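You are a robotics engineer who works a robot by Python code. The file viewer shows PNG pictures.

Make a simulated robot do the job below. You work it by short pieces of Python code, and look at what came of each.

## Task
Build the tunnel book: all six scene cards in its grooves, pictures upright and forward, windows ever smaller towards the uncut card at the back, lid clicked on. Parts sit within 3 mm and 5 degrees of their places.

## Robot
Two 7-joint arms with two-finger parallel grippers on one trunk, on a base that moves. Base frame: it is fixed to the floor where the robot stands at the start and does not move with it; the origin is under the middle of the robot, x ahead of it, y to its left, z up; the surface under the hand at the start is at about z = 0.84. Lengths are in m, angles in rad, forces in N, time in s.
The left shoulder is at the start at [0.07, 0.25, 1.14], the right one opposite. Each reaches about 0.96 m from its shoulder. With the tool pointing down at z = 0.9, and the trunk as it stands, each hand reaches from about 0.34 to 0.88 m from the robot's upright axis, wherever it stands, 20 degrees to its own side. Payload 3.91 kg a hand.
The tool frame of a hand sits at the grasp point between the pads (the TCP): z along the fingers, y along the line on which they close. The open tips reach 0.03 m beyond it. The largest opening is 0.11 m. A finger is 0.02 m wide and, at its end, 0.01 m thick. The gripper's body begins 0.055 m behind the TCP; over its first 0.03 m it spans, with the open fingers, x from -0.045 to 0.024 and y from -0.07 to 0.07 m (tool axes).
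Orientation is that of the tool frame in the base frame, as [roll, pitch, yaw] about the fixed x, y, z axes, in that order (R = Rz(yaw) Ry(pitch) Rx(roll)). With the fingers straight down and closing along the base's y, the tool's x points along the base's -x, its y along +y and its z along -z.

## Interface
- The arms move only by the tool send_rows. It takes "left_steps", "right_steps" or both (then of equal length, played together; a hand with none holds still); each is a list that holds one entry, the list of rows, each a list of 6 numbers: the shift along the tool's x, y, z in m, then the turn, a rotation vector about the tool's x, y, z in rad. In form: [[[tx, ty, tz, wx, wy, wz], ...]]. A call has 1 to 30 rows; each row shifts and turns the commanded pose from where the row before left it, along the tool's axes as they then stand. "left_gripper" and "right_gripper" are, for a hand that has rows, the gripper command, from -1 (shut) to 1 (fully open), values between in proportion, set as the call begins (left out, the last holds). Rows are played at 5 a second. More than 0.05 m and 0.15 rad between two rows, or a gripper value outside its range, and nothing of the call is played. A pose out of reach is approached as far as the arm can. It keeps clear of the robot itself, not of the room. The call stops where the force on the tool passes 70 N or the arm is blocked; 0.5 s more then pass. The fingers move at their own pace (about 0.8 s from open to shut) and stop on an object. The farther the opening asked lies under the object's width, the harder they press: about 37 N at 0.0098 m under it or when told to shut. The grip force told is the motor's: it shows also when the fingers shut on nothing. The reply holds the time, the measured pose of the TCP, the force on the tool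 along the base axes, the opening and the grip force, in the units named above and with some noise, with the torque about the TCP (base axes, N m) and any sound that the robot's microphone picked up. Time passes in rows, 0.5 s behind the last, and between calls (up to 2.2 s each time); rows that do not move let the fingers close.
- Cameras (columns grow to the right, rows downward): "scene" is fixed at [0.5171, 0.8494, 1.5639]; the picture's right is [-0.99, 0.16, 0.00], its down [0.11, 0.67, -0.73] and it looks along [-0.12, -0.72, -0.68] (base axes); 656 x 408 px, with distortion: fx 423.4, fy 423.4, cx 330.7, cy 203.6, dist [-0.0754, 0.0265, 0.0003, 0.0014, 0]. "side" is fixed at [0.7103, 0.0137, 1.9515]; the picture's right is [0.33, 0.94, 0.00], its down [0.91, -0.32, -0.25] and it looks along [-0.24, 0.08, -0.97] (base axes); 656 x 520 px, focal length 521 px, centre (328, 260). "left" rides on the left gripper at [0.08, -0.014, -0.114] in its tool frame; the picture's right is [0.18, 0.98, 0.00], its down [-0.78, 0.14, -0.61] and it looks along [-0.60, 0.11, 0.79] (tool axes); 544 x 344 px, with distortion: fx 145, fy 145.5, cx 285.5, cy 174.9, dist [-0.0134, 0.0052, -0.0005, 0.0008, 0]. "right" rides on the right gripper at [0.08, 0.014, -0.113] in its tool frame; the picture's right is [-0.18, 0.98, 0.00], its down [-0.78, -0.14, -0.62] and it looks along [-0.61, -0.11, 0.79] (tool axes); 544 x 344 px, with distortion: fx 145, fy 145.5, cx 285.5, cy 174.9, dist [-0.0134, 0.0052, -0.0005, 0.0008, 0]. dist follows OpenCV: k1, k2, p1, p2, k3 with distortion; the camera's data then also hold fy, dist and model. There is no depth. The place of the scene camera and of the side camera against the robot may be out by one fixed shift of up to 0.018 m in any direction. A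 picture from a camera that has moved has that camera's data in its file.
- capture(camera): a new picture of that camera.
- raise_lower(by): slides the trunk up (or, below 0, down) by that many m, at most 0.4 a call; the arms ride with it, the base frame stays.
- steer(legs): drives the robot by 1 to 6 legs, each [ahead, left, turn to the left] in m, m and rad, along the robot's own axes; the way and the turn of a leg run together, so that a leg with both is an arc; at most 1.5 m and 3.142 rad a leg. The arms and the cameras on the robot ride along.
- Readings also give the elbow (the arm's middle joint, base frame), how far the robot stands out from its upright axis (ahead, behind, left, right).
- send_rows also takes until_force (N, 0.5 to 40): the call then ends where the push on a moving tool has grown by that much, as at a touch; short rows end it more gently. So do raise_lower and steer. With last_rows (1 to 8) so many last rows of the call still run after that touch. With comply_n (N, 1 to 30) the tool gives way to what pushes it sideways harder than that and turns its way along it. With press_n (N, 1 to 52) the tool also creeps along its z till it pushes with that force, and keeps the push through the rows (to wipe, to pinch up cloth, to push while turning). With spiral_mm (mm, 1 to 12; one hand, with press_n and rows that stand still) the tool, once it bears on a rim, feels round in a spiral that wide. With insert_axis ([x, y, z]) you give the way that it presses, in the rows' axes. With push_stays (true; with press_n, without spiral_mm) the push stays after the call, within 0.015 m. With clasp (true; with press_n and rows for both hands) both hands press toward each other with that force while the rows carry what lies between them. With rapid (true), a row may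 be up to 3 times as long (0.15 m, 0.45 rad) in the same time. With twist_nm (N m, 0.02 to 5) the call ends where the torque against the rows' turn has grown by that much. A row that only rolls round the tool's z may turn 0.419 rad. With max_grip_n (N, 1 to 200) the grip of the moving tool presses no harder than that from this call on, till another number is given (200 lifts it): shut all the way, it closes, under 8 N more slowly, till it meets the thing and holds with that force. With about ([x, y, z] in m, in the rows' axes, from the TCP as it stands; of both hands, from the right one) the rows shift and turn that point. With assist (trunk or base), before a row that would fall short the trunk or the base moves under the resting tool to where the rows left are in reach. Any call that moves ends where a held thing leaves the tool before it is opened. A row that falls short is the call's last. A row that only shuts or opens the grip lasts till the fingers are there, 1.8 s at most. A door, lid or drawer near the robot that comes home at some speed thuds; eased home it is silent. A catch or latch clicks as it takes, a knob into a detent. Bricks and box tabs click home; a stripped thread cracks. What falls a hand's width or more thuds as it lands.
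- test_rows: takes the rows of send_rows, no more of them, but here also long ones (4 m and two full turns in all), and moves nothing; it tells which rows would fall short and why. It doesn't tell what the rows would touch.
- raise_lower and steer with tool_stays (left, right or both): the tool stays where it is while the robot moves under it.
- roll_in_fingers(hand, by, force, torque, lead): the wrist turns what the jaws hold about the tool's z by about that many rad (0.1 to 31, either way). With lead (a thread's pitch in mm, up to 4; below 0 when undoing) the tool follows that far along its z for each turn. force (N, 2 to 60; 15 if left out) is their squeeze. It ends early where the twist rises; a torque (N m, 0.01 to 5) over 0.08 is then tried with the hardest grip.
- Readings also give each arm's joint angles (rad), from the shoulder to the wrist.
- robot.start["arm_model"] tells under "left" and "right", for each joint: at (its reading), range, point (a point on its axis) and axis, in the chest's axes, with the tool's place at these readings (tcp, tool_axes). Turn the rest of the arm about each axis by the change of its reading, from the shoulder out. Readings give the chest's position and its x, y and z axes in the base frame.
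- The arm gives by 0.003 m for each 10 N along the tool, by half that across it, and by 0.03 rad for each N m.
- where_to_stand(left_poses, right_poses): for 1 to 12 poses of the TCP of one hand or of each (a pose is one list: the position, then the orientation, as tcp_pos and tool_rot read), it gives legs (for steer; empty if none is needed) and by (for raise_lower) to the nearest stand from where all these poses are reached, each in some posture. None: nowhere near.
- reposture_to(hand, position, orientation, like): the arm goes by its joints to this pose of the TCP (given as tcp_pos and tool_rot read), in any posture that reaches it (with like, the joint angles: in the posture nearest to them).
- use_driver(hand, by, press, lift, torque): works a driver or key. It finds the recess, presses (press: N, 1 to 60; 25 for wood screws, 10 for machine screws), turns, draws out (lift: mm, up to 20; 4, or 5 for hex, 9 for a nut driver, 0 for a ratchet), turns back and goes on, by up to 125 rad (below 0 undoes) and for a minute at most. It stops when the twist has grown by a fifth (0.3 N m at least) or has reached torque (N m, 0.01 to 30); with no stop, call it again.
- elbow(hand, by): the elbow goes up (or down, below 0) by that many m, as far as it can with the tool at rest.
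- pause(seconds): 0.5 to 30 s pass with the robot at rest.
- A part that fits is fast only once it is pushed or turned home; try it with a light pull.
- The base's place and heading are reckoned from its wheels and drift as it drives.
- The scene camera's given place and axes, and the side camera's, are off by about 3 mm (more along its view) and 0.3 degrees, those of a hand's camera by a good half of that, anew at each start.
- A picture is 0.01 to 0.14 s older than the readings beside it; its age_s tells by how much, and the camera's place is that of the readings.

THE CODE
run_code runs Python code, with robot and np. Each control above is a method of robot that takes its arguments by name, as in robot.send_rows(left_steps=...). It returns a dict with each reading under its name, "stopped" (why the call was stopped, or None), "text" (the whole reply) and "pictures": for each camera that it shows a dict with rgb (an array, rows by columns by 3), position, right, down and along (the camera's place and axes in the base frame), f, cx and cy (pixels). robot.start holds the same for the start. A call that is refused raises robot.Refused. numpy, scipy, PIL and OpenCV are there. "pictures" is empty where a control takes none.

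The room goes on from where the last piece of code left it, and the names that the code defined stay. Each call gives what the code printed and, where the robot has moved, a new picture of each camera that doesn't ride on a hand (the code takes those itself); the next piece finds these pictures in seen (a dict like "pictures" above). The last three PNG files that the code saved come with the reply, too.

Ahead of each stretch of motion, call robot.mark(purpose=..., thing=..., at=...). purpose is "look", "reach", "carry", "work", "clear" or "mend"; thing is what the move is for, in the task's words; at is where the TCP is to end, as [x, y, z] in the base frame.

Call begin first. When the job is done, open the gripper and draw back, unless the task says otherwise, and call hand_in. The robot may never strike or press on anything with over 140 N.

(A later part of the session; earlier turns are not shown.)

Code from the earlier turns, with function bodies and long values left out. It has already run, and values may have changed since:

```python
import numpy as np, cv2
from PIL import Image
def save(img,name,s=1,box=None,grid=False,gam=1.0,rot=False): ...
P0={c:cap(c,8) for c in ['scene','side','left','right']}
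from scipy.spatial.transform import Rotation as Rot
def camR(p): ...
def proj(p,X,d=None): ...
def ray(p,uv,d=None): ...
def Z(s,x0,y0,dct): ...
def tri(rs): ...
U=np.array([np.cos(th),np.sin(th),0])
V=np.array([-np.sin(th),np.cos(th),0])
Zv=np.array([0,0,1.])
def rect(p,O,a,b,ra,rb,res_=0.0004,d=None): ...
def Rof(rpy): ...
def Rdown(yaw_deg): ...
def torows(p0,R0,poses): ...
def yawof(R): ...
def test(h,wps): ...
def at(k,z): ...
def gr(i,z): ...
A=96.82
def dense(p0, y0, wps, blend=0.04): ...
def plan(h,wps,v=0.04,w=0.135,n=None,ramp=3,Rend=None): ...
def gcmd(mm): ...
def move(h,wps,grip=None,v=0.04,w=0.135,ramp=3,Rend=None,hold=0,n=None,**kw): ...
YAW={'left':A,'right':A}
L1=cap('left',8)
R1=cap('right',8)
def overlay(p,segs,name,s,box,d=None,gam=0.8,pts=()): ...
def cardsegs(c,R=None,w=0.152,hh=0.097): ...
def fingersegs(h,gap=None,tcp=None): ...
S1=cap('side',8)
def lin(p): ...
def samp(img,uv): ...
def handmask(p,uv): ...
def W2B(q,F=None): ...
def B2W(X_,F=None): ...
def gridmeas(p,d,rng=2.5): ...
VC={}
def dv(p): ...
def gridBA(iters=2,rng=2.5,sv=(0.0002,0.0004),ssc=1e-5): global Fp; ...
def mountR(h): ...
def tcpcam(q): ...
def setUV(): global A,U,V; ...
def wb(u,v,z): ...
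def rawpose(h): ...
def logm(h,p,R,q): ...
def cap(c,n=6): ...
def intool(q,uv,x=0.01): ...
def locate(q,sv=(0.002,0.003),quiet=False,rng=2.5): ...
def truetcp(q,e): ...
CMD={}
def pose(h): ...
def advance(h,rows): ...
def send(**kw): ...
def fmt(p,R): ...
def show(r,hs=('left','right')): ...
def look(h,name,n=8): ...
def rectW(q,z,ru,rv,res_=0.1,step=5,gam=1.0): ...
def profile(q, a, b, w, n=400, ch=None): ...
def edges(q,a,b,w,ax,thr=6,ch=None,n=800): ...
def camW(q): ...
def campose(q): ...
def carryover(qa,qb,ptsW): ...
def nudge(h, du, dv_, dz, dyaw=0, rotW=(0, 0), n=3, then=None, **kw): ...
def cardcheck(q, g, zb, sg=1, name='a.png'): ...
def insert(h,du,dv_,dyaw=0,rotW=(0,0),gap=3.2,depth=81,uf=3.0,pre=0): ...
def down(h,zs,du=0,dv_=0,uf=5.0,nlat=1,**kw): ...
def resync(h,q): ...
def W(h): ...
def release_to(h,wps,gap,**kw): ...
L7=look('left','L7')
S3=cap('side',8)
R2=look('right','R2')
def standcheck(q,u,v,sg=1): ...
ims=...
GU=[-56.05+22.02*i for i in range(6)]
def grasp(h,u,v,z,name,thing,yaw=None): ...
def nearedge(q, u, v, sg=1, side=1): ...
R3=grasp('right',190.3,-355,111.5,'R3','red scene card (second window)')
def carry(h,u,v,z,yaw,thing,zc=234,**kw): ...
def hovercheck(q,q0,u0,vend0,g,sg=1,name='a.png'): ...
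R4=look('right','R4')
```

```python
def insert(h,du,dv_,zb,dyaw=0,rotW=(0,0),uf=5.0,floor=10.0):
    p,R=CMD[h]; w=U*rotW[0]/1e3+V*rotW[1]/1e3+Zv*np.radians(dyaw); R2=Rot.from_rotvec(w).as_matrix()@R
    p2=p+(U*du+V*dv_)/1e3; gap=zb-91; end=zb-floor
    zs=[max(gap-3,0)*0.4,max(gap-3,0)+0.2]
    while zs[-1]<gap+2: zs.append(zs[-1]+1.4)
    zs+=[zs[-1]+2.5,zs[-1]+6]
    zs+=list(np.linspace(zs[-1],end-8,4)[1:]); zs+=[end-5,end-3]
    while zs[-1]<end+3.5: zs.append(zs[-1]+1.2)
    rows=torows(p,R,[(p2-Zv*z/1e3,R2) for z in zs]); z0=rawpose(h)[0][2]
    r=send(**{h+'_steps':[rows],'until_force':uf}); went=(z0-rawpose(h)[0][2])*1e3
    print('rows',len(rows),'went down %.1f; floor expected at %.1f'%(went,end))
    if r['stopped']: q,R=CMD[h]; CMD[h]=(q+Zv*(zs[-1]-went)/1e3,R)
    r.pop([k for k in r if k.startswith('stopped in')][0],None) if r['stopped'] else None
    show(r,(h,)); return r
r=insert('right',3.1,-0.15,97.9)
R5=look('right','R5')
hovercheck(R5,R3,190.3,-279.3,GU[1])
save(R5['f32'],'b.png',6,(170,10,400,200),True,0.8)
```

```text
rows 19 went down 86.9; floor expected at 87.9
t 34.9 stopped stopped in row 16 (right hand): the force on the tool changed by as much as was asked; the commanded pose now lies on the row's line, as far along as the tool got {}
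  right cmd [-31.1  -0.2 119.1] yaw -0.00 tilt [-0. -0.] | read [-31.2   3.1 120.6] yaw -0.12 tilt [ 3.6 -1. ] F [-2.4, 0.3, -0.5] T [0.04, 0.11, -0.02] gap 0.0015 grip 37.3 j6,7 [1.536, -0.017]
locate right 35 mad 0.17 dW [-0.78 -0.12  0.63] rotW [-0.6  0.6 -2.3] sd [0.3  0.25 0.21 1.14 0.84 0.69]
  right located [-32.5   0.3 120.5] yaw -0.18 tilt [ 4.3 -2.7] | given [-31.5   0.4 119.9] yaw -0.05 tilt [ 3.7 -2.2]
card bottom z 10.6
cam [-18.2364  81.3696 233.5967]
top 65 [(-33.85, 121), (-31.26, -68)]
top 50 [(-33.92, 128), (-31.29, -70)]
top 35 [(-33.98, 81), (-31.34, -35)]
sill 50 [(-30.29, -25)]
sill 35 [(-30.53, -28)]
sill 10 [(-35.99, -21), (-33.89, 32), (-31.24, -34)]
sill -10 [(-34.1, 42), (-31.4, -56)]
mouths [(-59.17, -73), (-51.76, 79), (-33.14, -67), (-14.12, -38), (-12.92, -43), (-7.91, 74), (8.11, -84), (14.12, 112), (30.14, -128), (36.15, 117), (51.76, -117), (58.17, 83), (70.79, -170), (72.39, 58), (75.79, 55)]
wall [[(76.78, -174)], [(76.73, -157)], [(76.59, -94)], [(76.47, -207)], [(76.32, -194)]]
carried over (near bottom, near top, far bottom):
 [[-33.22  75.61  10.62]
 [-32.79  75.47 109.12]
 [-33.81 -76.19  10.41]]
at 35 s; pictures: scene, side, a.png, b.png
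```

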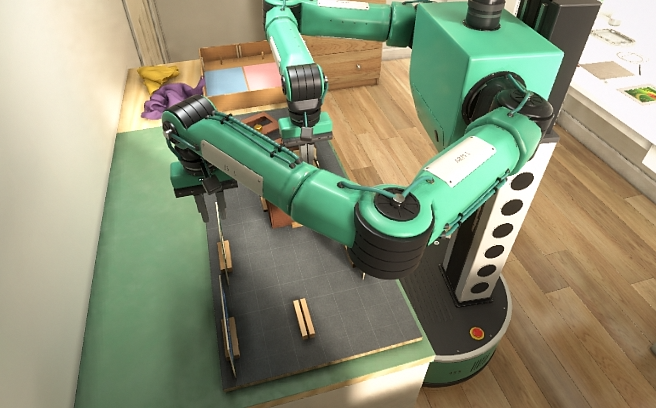

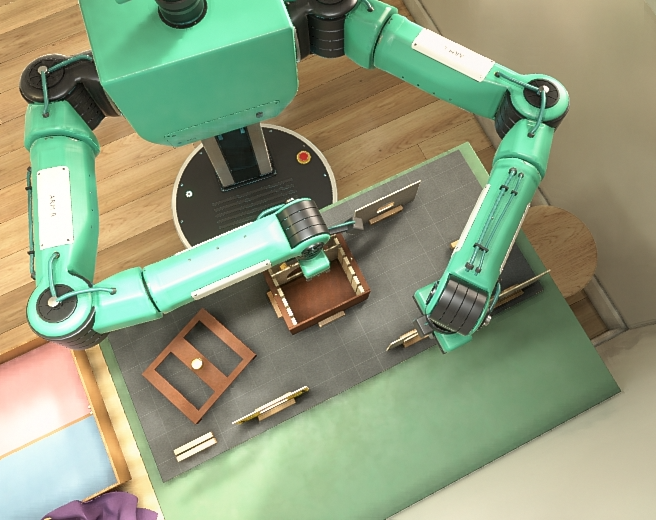

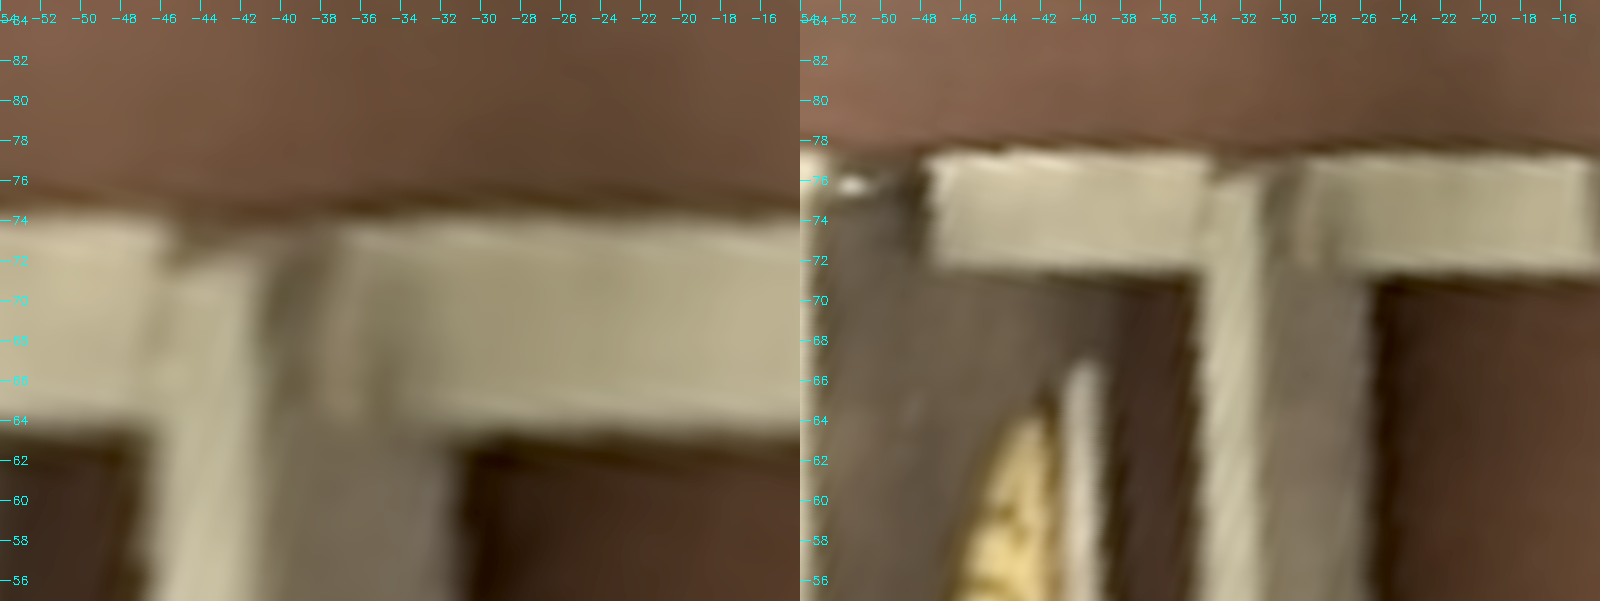

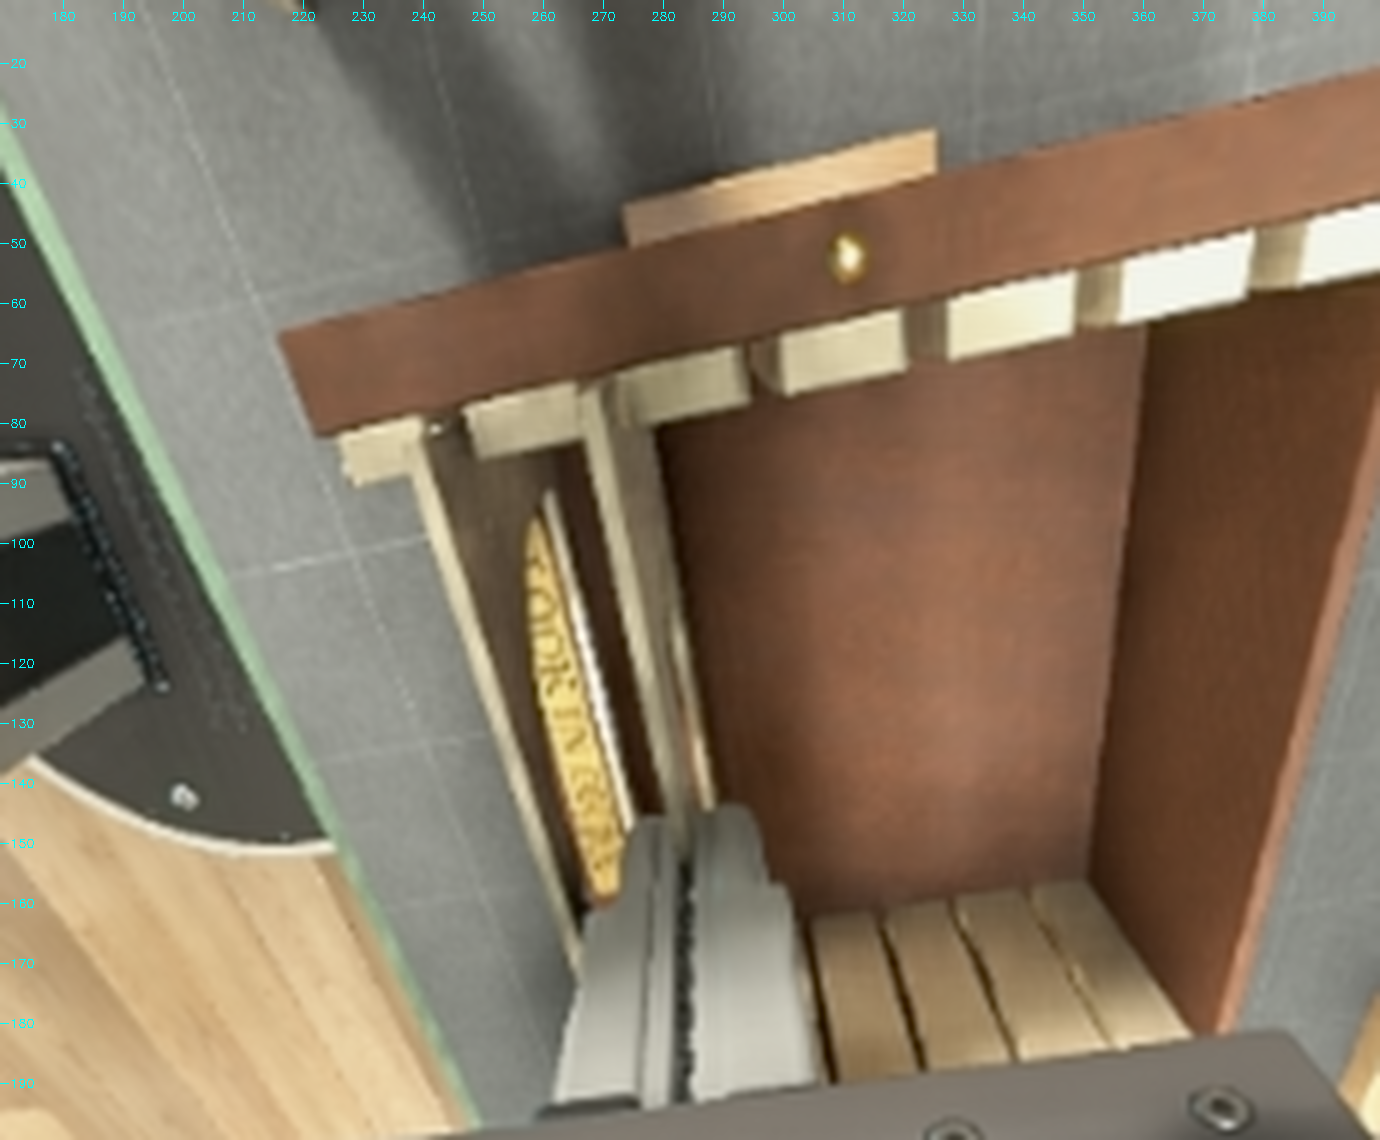

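```python
resync('right',R5)
robot.mark(purpose='clear',thing='red scene card',at=wb(*W('right')).tolist())
p=release_to('right',None,11)
robot.mark(purpose='reach',thing='yellow scene card (fourth window, faces away)',at=wb(189,-180,154).tolist())
r=move('right',[(wb(p[0],p[1],150),A,0.001),(wb(p[0],p[1],190),A,0.04),(wb(189,-180,185),A,0.03),(wb(189,-180,154),A)])
R6=look('right','R6'); L8=look('left','L8')
standcheck(R6,190,-180); standcheck(L8,190,150)
save(R6['f32'],'a.png',3,None,True,0.8)
S3=cap('side',8); save(S3['f32'],'b.png',9,(245,215,385,345),True,0.8)
```

```text
gap 0.0114 F [-0.7, 0.4, 0.1]
t 38.7 stopped None {}
  right cmd [ 189. -180.  154.] yaw 0.00 tilt [ 0. -0.] | read [ 190.9 -176.6  155. ] yaw -0.01 tilt [1.6 4. ] F [0.0, 0.2, -0.3] T [-0.01, 0.0, -0.01] gap 0.0114 grip 0.0 j6,7 [1.634, -0.77]
locate right 63 mad 0.12 dW [-1.15 -0.12 -0.67] rotW [ 0.2  4.1 -1.9] sd [0.23 0.33 0.25 1.03 0.74 0.69]
  right located [ 192.4 -179.4  152.6] yaw -0.15 tilt [5.3 4.2] | given [ 194.2 -179.3  153.2] yaw -0.05 tilt [1.2 4. ]
locate left 60 mad 0.12 dW [-0.5  -0.38 -0.26] rotW [-0.5 -1.4  1.1] sd [0.26 0.32 0.25 1.12 0.87 0.69]
  left located [188.7 150.2 156.4] yaw -0.29 tilt [-9.5 -1.9] | given [189.  150.7 156.6] yaw -0.36 tilt [-8.2 -1.4]
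cam [206.8058 -99.0581 266.194 ]
top [[(184.54, 110), (187.37, -121)], [(184.53, 115), (187.19, -112)], [(181.09, -37), (184.56, 69), (186.99, -91), (191.96, 53)], [(184.08, 51), (187.25, -79), (191.29, 46)]]
end [(-104.41, -131)]
cam [173.0407 230.2027 269.6446]
top [[(184.47, 73), (187.17, -67)], [(182.88, -40), (184.99, 51), (186.92, -38), (192.44, -36)], [(184.89, 35), (187.37, -82)], [(184.38, 64), (187.49, -81)]]
end [(226.31, -69)]
at 39 s; pictures: scene, side, a.png, b.png
```

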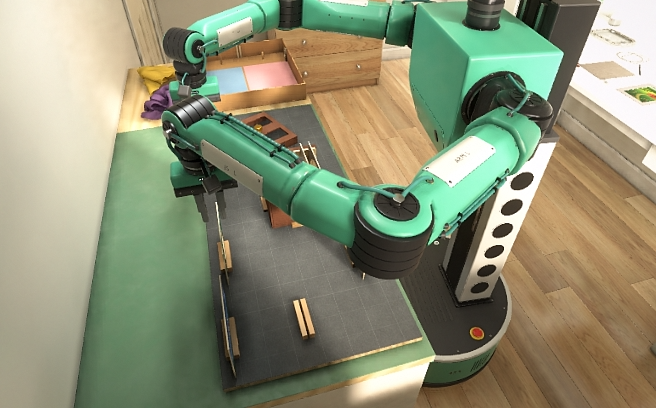

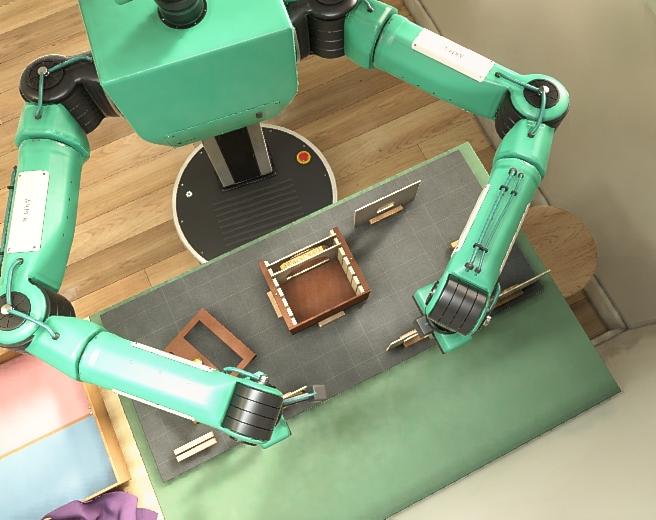

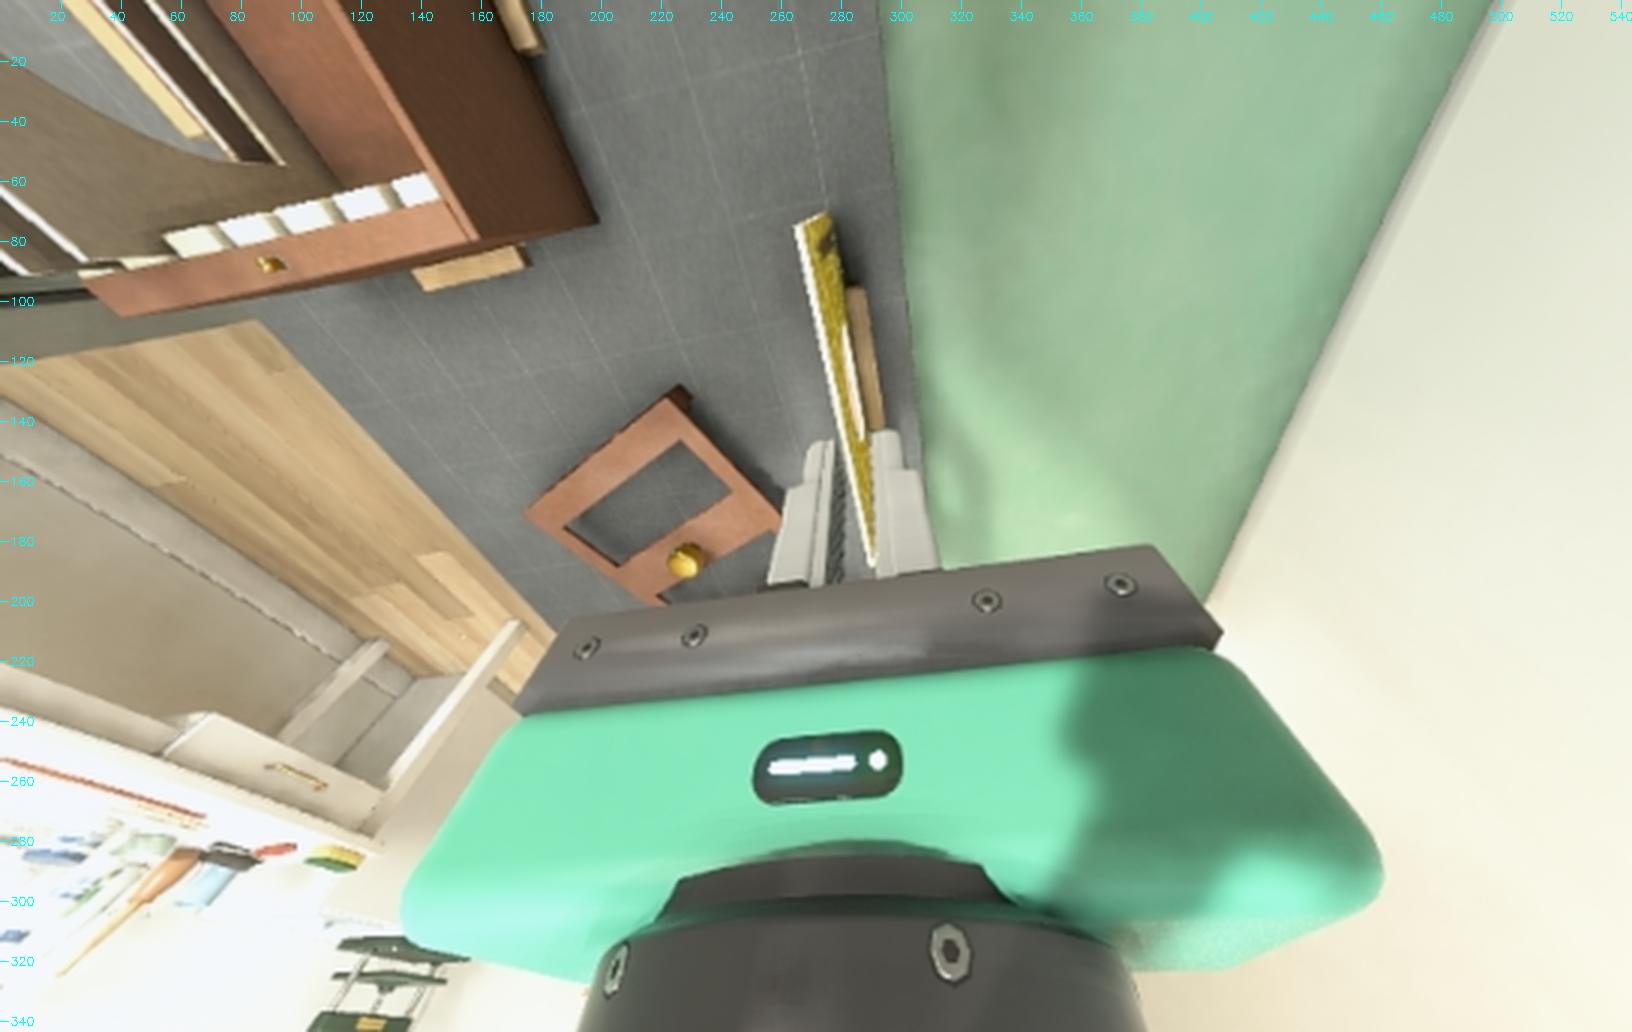

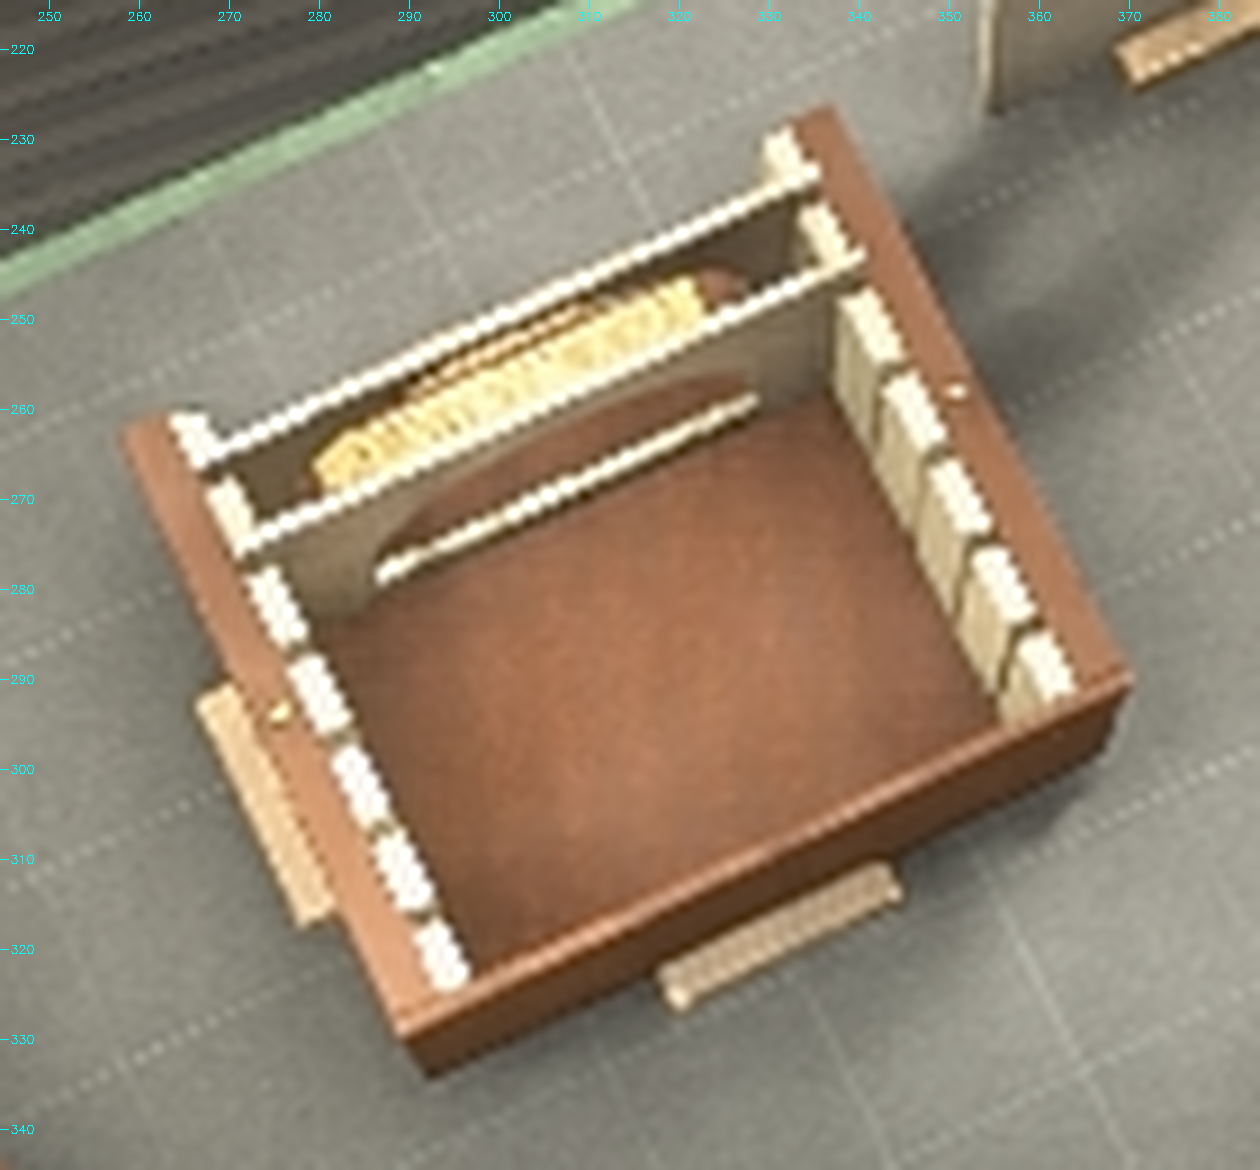

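```python
resync('left',L8); YAW['left']=A
L9=grasp('left',190,150.2,110.5,'L9','teal scene card (third window)')
nearedge(L9,190,150,1,1)
overlay(L9,[],'a.png',7,(230,40,350,200));
```

```text
t 40.2 stopped None {}
  left cmd [190.  150.2 110.5] yaw 0.00 tilt [0. 0.] | read [190.6 149.8 109.2] yaw -0.07 tilt [ 1.6 -1. ] F [0.1, 1.4, 0.3] T [-0.03, -0.02, 0.01] gap 0.0236 grip 0.0 j6,7 [-1.599, -0.63]
t 40.8 stopped None {'left_mean force': [-0.19, 0.04, 0.09], 'right_mean force': [0.18, 0.38, 0.53]}
  left cmd [190.  150.2 110.5] yaw 0.00 tilt [0. 0.] | read [190.4 149.7 110.6] yaw -0.07 tilt [ 1.6 -1. ] F [-0.4, -0.8, -0.9] T [0.0, 0.01, 0.0] gap 0.0013 grip 36.8 j6,7 [-1.6, -0.632]
locate left 61 mad 0.16 dW [-0.48  2.03  0.65] rotW [-0.4 -2.1  1.6] sd [0.17 0.26 0.18 0.99 0.67 0.6 ]
  left located [189.6 149.9 110.4] yaw 0.06 tilt [-0.6 -1.2] | given [189.7 147.9 109.7] yaw -0.04 tilt [ 1.5 -0.8]
cam [174.4271 229.7253 223.8628]
near [(10, []), (30, [(225.64, -27)]), (50, [(225.03, 68), (226.1, -93)]), (70, [(223.39, -30), (224.98, 80), (226.01, -109)]), (88, [(225.81, -110)])]
top [[(188.67, 58), (191.36, -88)], [(188.68, 56), (191.39, -76)], [(188.75, 47), (191.35, -52)]]
at 41 s; pictures: scene, side, a.png
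```

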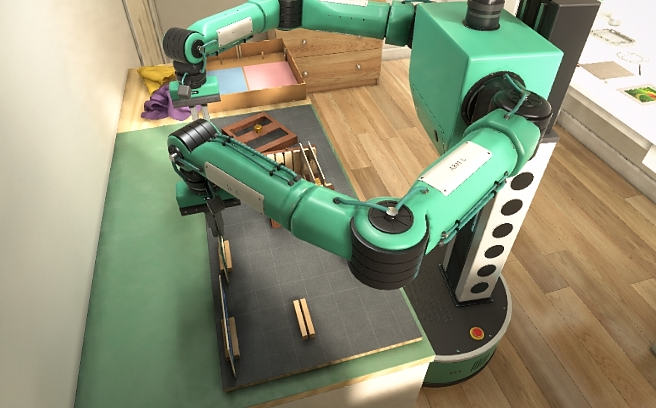

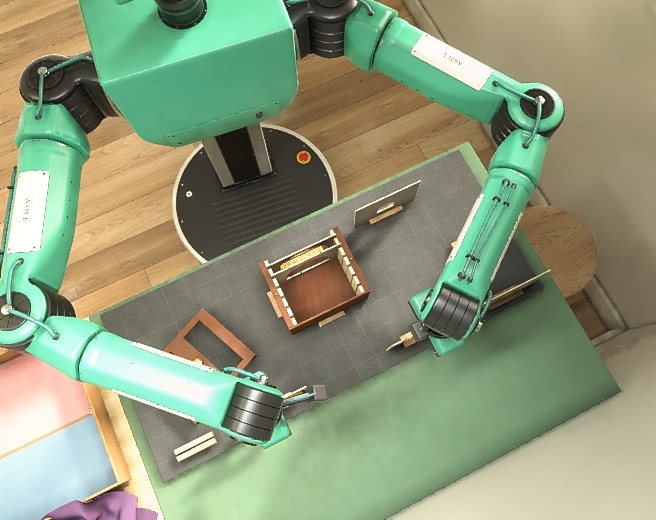

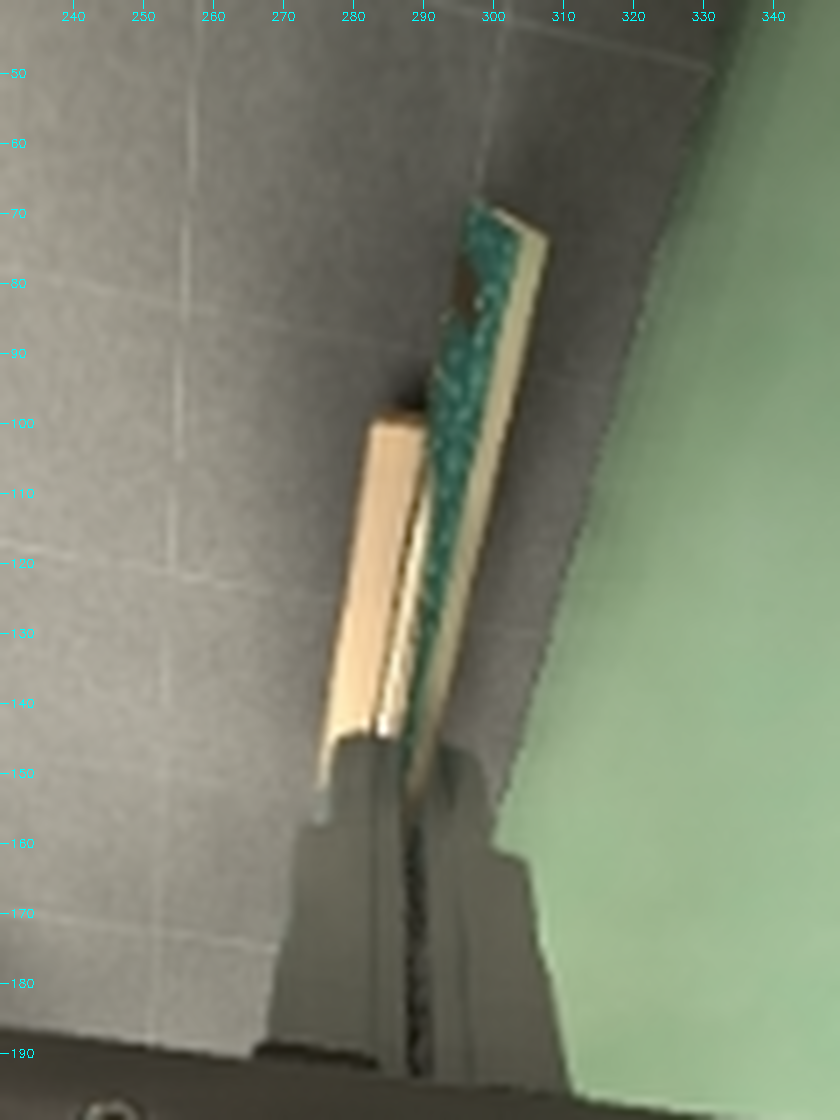

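```python
r=carry('left',GU[2]+0.2,0.0,205,A,'teal scene card into groove three')
L10=look('left','L10')
hovercheck(L10,L9,190.0,225.8,GU[2])
save(L10['f32'],'b.png',6,(190,10,420,200),True,0.8)
```

```text
t 44.0 stopped None {}
  left cmd [-11.8   0.  205. ] yaw 0.00 tilt [0. 0.] | read [ -9.5   0.9 206.9] yaw -0.07 tilt [ 1.6 -1. ] F [-0.3, -1.4, 0.6] T [-0.03, 0.02, -0.01] gap 0.0013 grip 36.8 j6,7 [-1.677, 0.035]
locate left 68 mad 0.12 dW [ 0.22 -0.75 -0.01] rotW [ 1.  -0.7  0.8] sd [0.35 0.32 0.18 0.94 0.79 0.63]
  left located [-11.6  -0.6 206. ] yaw -0.05 tilt [-0.8  0.1] | given [-11.9   0.1 206.1] yaw -0.10 tilt [-0.1 -0.9]
card bottom z 96.7
cam [-26.6067  79.1128 319.6027]
top 65 [(-14.77, 26), (-12.33, 25), (-9.72, -49)]
top 50 [(-12.35, 59), (-9.7, -59)]
top 35 [(-14.81, 33), (-12.38, 90), (-9.72, -79)]
sill 50 [(-14.08, 27)]
sill 35 []
sill 10 [(-12.15, 70), (-9.57, -72)]
sill -10 [(-12.09, 77), (-9.69, -67)]
mouths [(-71.99, 74), (-55.97, -121), (-52.77, 78), (-36.95, -71), (-34.94, 58), (-32.74, -103), (-30.54, 71), (-14.72, -104), (-13.12, 43), (7.31, -69), (13.52, 84), (29.74, -76), (35.94, 55), (51.56, -66), (57.57, 45), (70.19, -93)]
wall [[(76.68, -134)], [(76.52, -115)], [(76.48, -101)], [(76.24, -128)], [(76.31, -134)]]
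carried over (near bottom, near top, far bottom):
 [[-10.95  75.46  96.74]
 [-10.99  75.32 195.24]
 [-11.25 -76.34  96.54]]
at 44 s; pictures: scene, side, a.png, b.png
```

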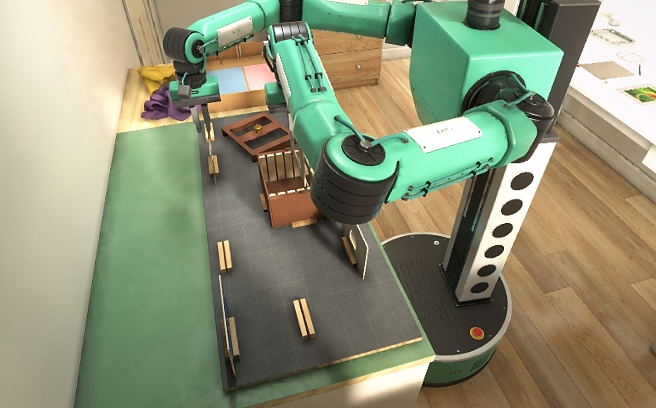

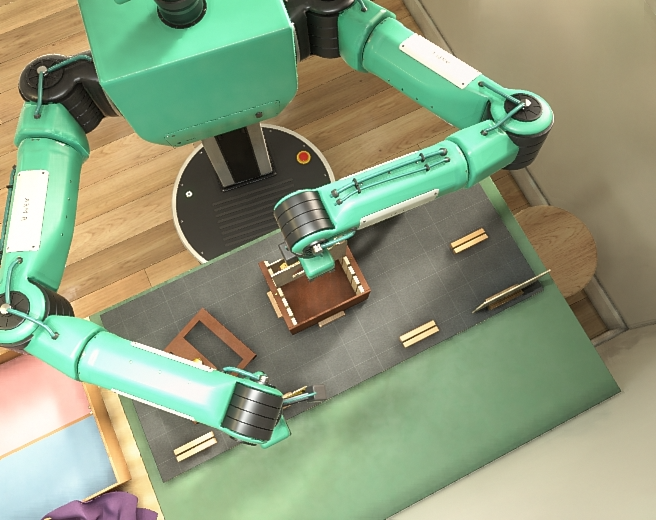

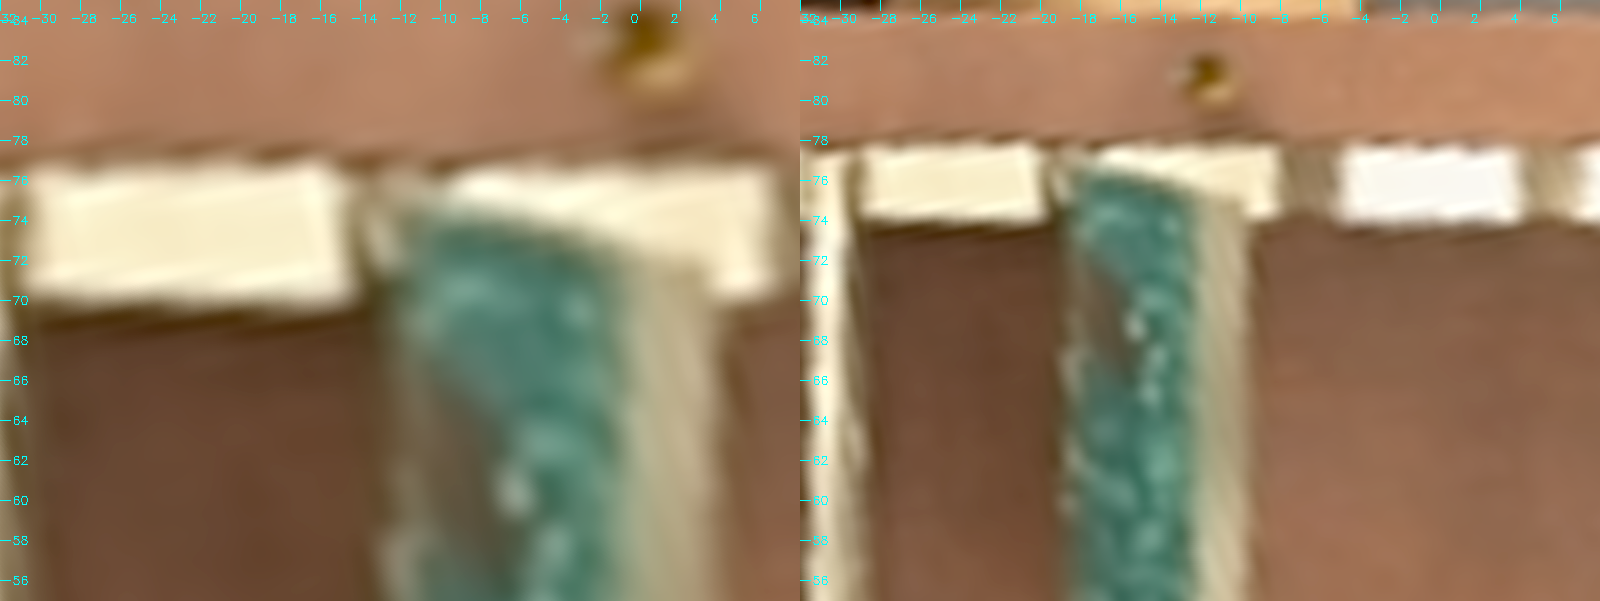

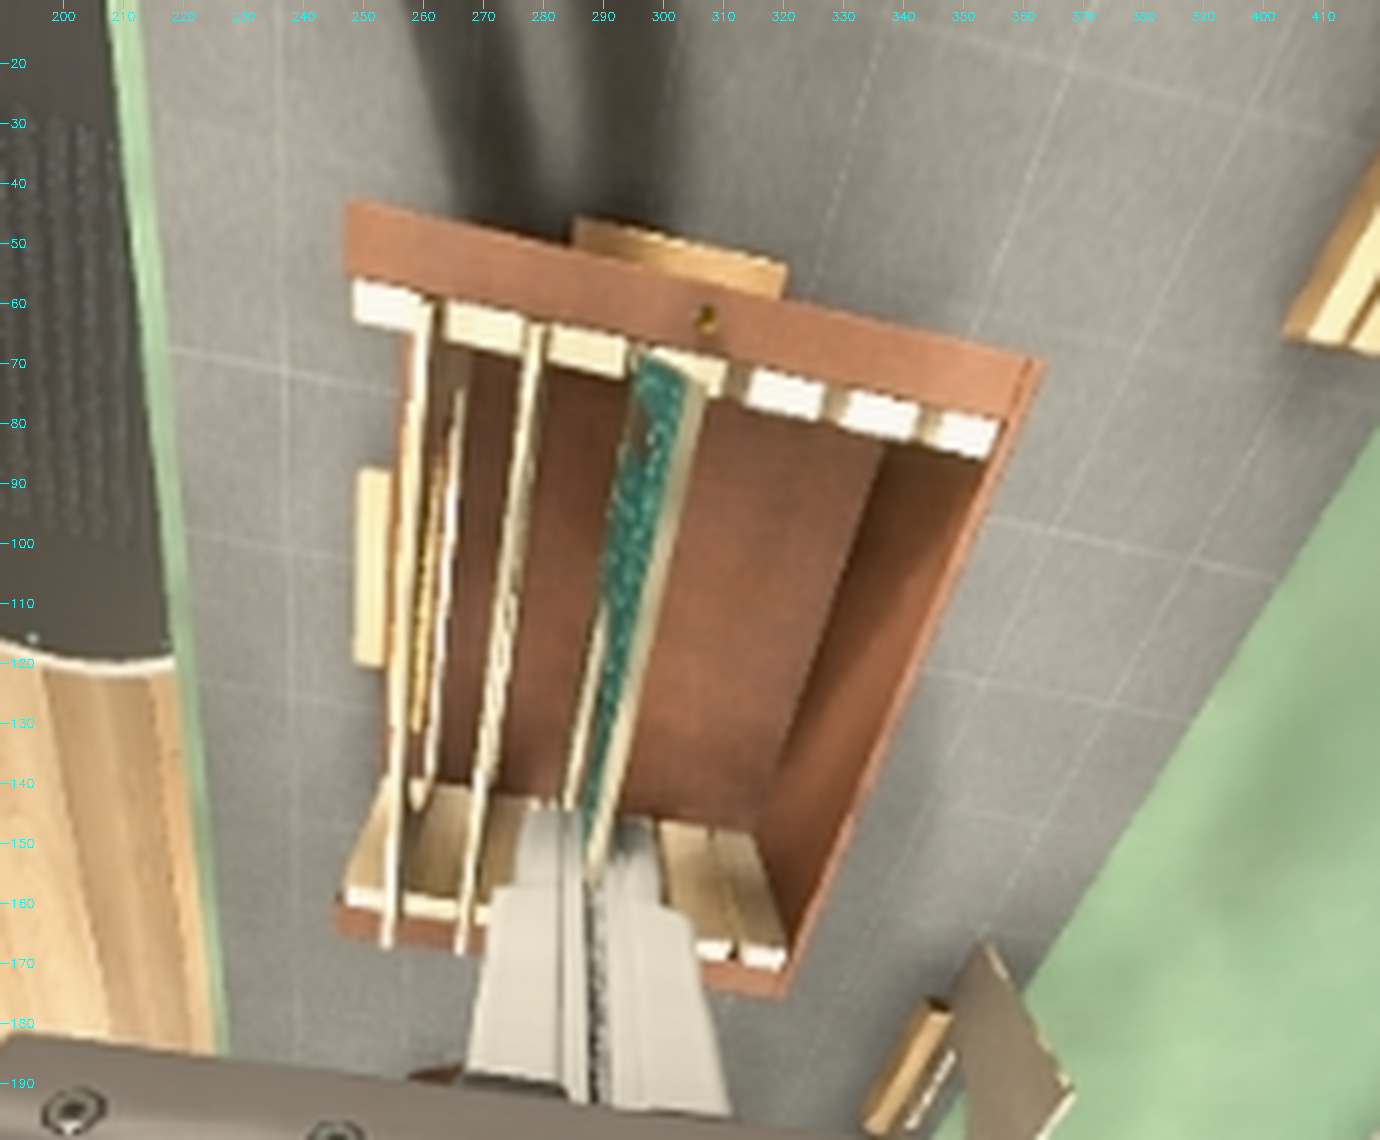

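```python
r=insert('left',-0.4,0.1,96.7)
L11=look('left','L11')
hovercheck(L11,L9,190.0,225.8,GU[2],name='c.png')
save(L11['f32'],'b.png',6,(190,10,420,200),True,0.8)
```

```text
rows 19 went down 43.8; floor expected at 86.7
t 47.6 stopped stopped in row 10 (left hand): the force on the tool changed by as much as was asked; the commanded pose now lies on the row's line, as far along as the tool got {}
  left cmd [-12.2   0.1 161.2] yaw 0.00 tilt [0. 0.] | read [-11.1  -0.4 163.1] yaw -0.07 tilt [1.6 1. ] F [-0.5, -0.3, -0.6] T [0.02, 0.0, 0.0] gap 0.0013 grip 36.5 j6,7 [-1.632, 0.049]
locate left 53 mad 0.15 dW [-0.33  0.69  0.11] rotW [0.9 0.2 0.3] sd [0.32 0.28 0.18 1.   0.81 0.64]
  left located [-12.5  -1.7 162.9] yaw -0.05 tilt [0.6 1.6] | given [-12.2  -2.5 162.9] yaw -0.07 tilt [0.4 0.8]
card bottom z 53.8
cam [-27.3891  77.7595 276.6227]
top 65 [(-13.25, 41), (-10.66, -68)]
top 50 [(-13.31, 65), (-10.7, -59)]
top 35 [(-15.68, 25), (-13.56, 23), (-10.78, -29)]
sill 50 []
sill 35 []
sill 10 [(-13.17, 54), (-10.6, -48), (-8.36, 21)]
sill -10 [(-13.21, 50), (-10.72, -45)]
mouths [(-71.79, 69), (-59.57, -67), (-57.37, -60), (-52.57, 129), (-36.75, -94), (-35.14, 36), (-32.74, -101), (-30.94, 85), (-14.72, -128), (-13.12, 47), (7.31, -91), (13.72, 82), (29.34, -80), (35.54, 74), (51.36, -86), (57.37, 61), (70.19, -135), (71.99, 48)]
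wall [[(76.02, -146)], [(76.07, -132)], [(76.08, -131)], [(76.02, -131)], [(75.9, -133)]]
carried over (near bottom, near top, far bottom):
 [[-12.03  74.43  53.74]
 [-11.94  74.16 152.23]
 [-12.34 -77.37  53.31]]
at 48 s; pictures: scene, side, c.png, b.png
```

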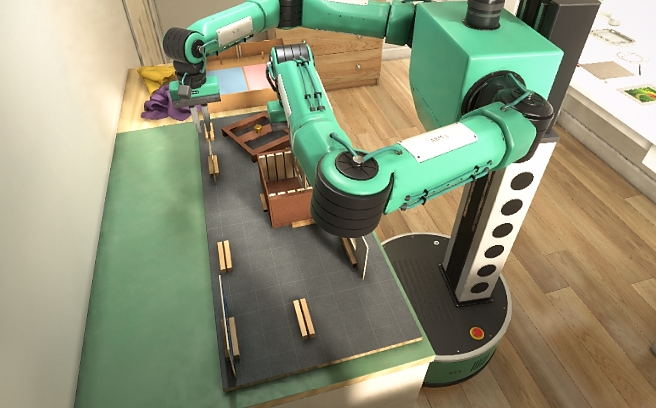

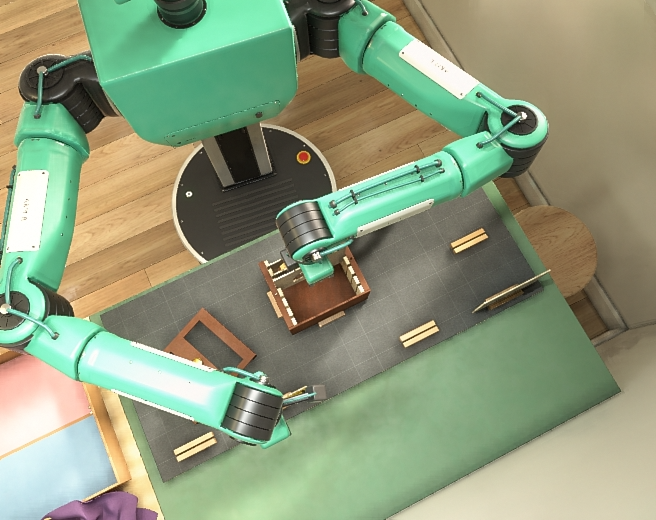

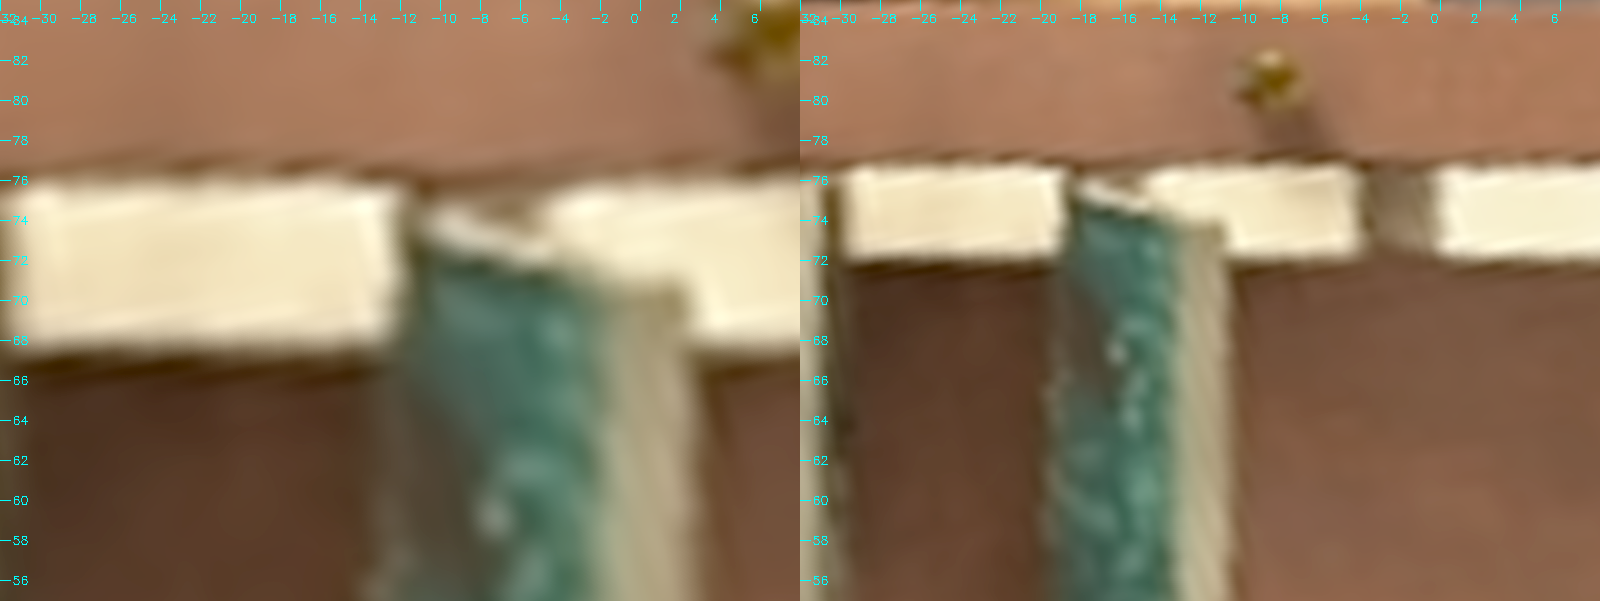

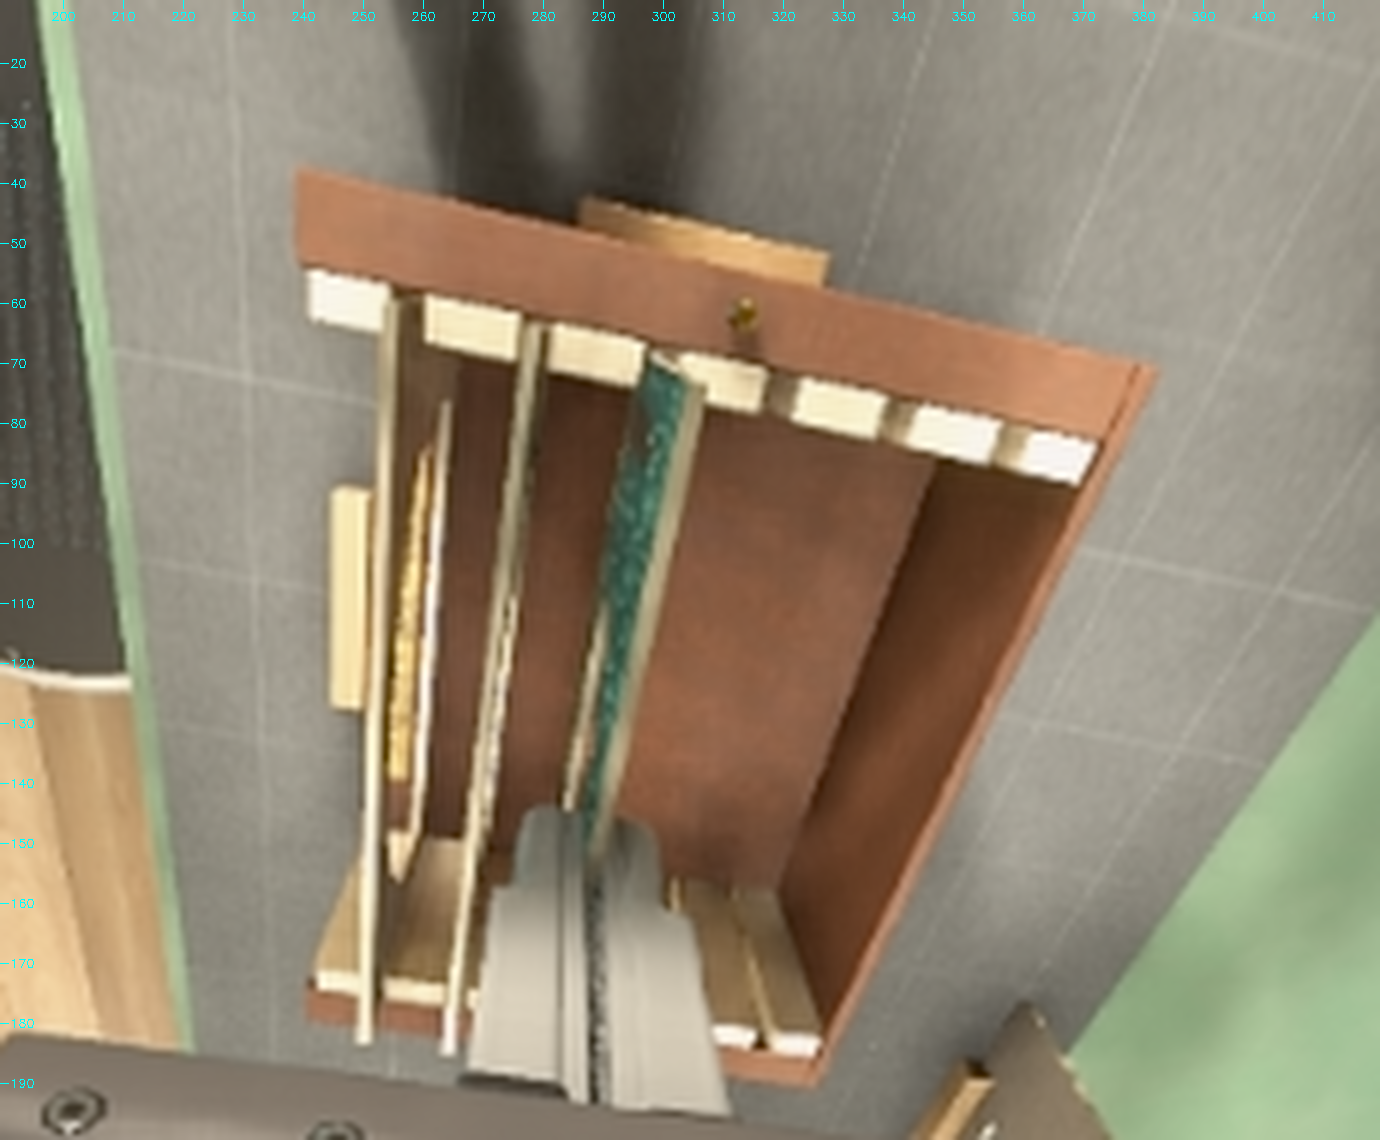

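```python
r=down('left',[1.5,4,8,22,35,38.5,40.5,41.7,42.9,44.1,45.3,46.5,47.7],0.3,0.9,7.0,2)
L12=look('left','L12')
hovercheck(L12,L9,190.0,225.8,GU[2],name='c.png')
```

```text
rows 13 went down 43.0 of 47.7
t 51.6 stopped stopped in row 13 (left hand): the force on the tool changed by as much as was asked; the commanded pose now lies on the row's line, as far along as the tool got {'stopped in row 13 (left hand)': "the force on the tool changed by as much as was asked; the commanded pose now lies on the row's line, as far along as the tool got"}
  left cmd [-11.9   1.  118.2] yaw 0.00 tilt [0. 0.] | read [-11.3   0.4 120.1] yaw -0.07 tilt [ 2.6 -1. ] F [-0.4, 0.5, 0.2] T [-0.03, 0.0, 0.02] gap 0.0013 grip 37.2 j6,7 [-1.588, 0.051]
locate left 44 mad 0.14 dW [ 0.33 -0.58 -1.28] rotW [-0.8  0.1 -1.6] sd [0.25 0.23 0.15 0.93 0.7  0.59]
  left located [-11.9   0.2 120. ] yaw -0.10 tilt [ 2.2 -1.5] | given [-12.1   0.9 121.2] yaw -0.01 tilt [ 2.1 -0.7]
card bottom z 10.6
cam [-26.5014  80.0878 233.436 ]
top 65 [(-12.59, 78), (-9.92, -81)]
top 50 [(-12.62, 82), (-9.9, -74)]
top 35 [(-12.59, 81), (-10.01, -46)]
sill 50 []
sill 35 []
sill 10 [(-12.72, 62), (-10.07, -59)]
sill -10 [(-12.69, 72), (-10.3, -55)]
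mouths [(-71.19, 82), (-60.98, -36), (-58.17, -78), (-52.57, 88), (-36.95, -66), (-32.94, -99), (-31.54, 79), (-14.52, -91), (-10.31, 57), (7.71, -57), (14.12, 53), (29.54, -56), (35.94, 83), (51.56, -89), (57.97, 86), (70.39, -161), (71.99, 49), (75.39, 59)]
wall [[(76.56, -196)], [(75.65, 54), (76.54, -209), (77.46, 53)], [(75.5, 45), (76.43, -165)], [(76.47, -123)], [(76.43, -181), (77.42, 43)]]
carried over (near bottom, near top, far bottom):
 [[-11.49  76.05  10.54]
 [-11.25  76.08 109.04]
 [-11.91 -75.75  10.58]]
at 52 s; pictures: scene, side, c.png
```

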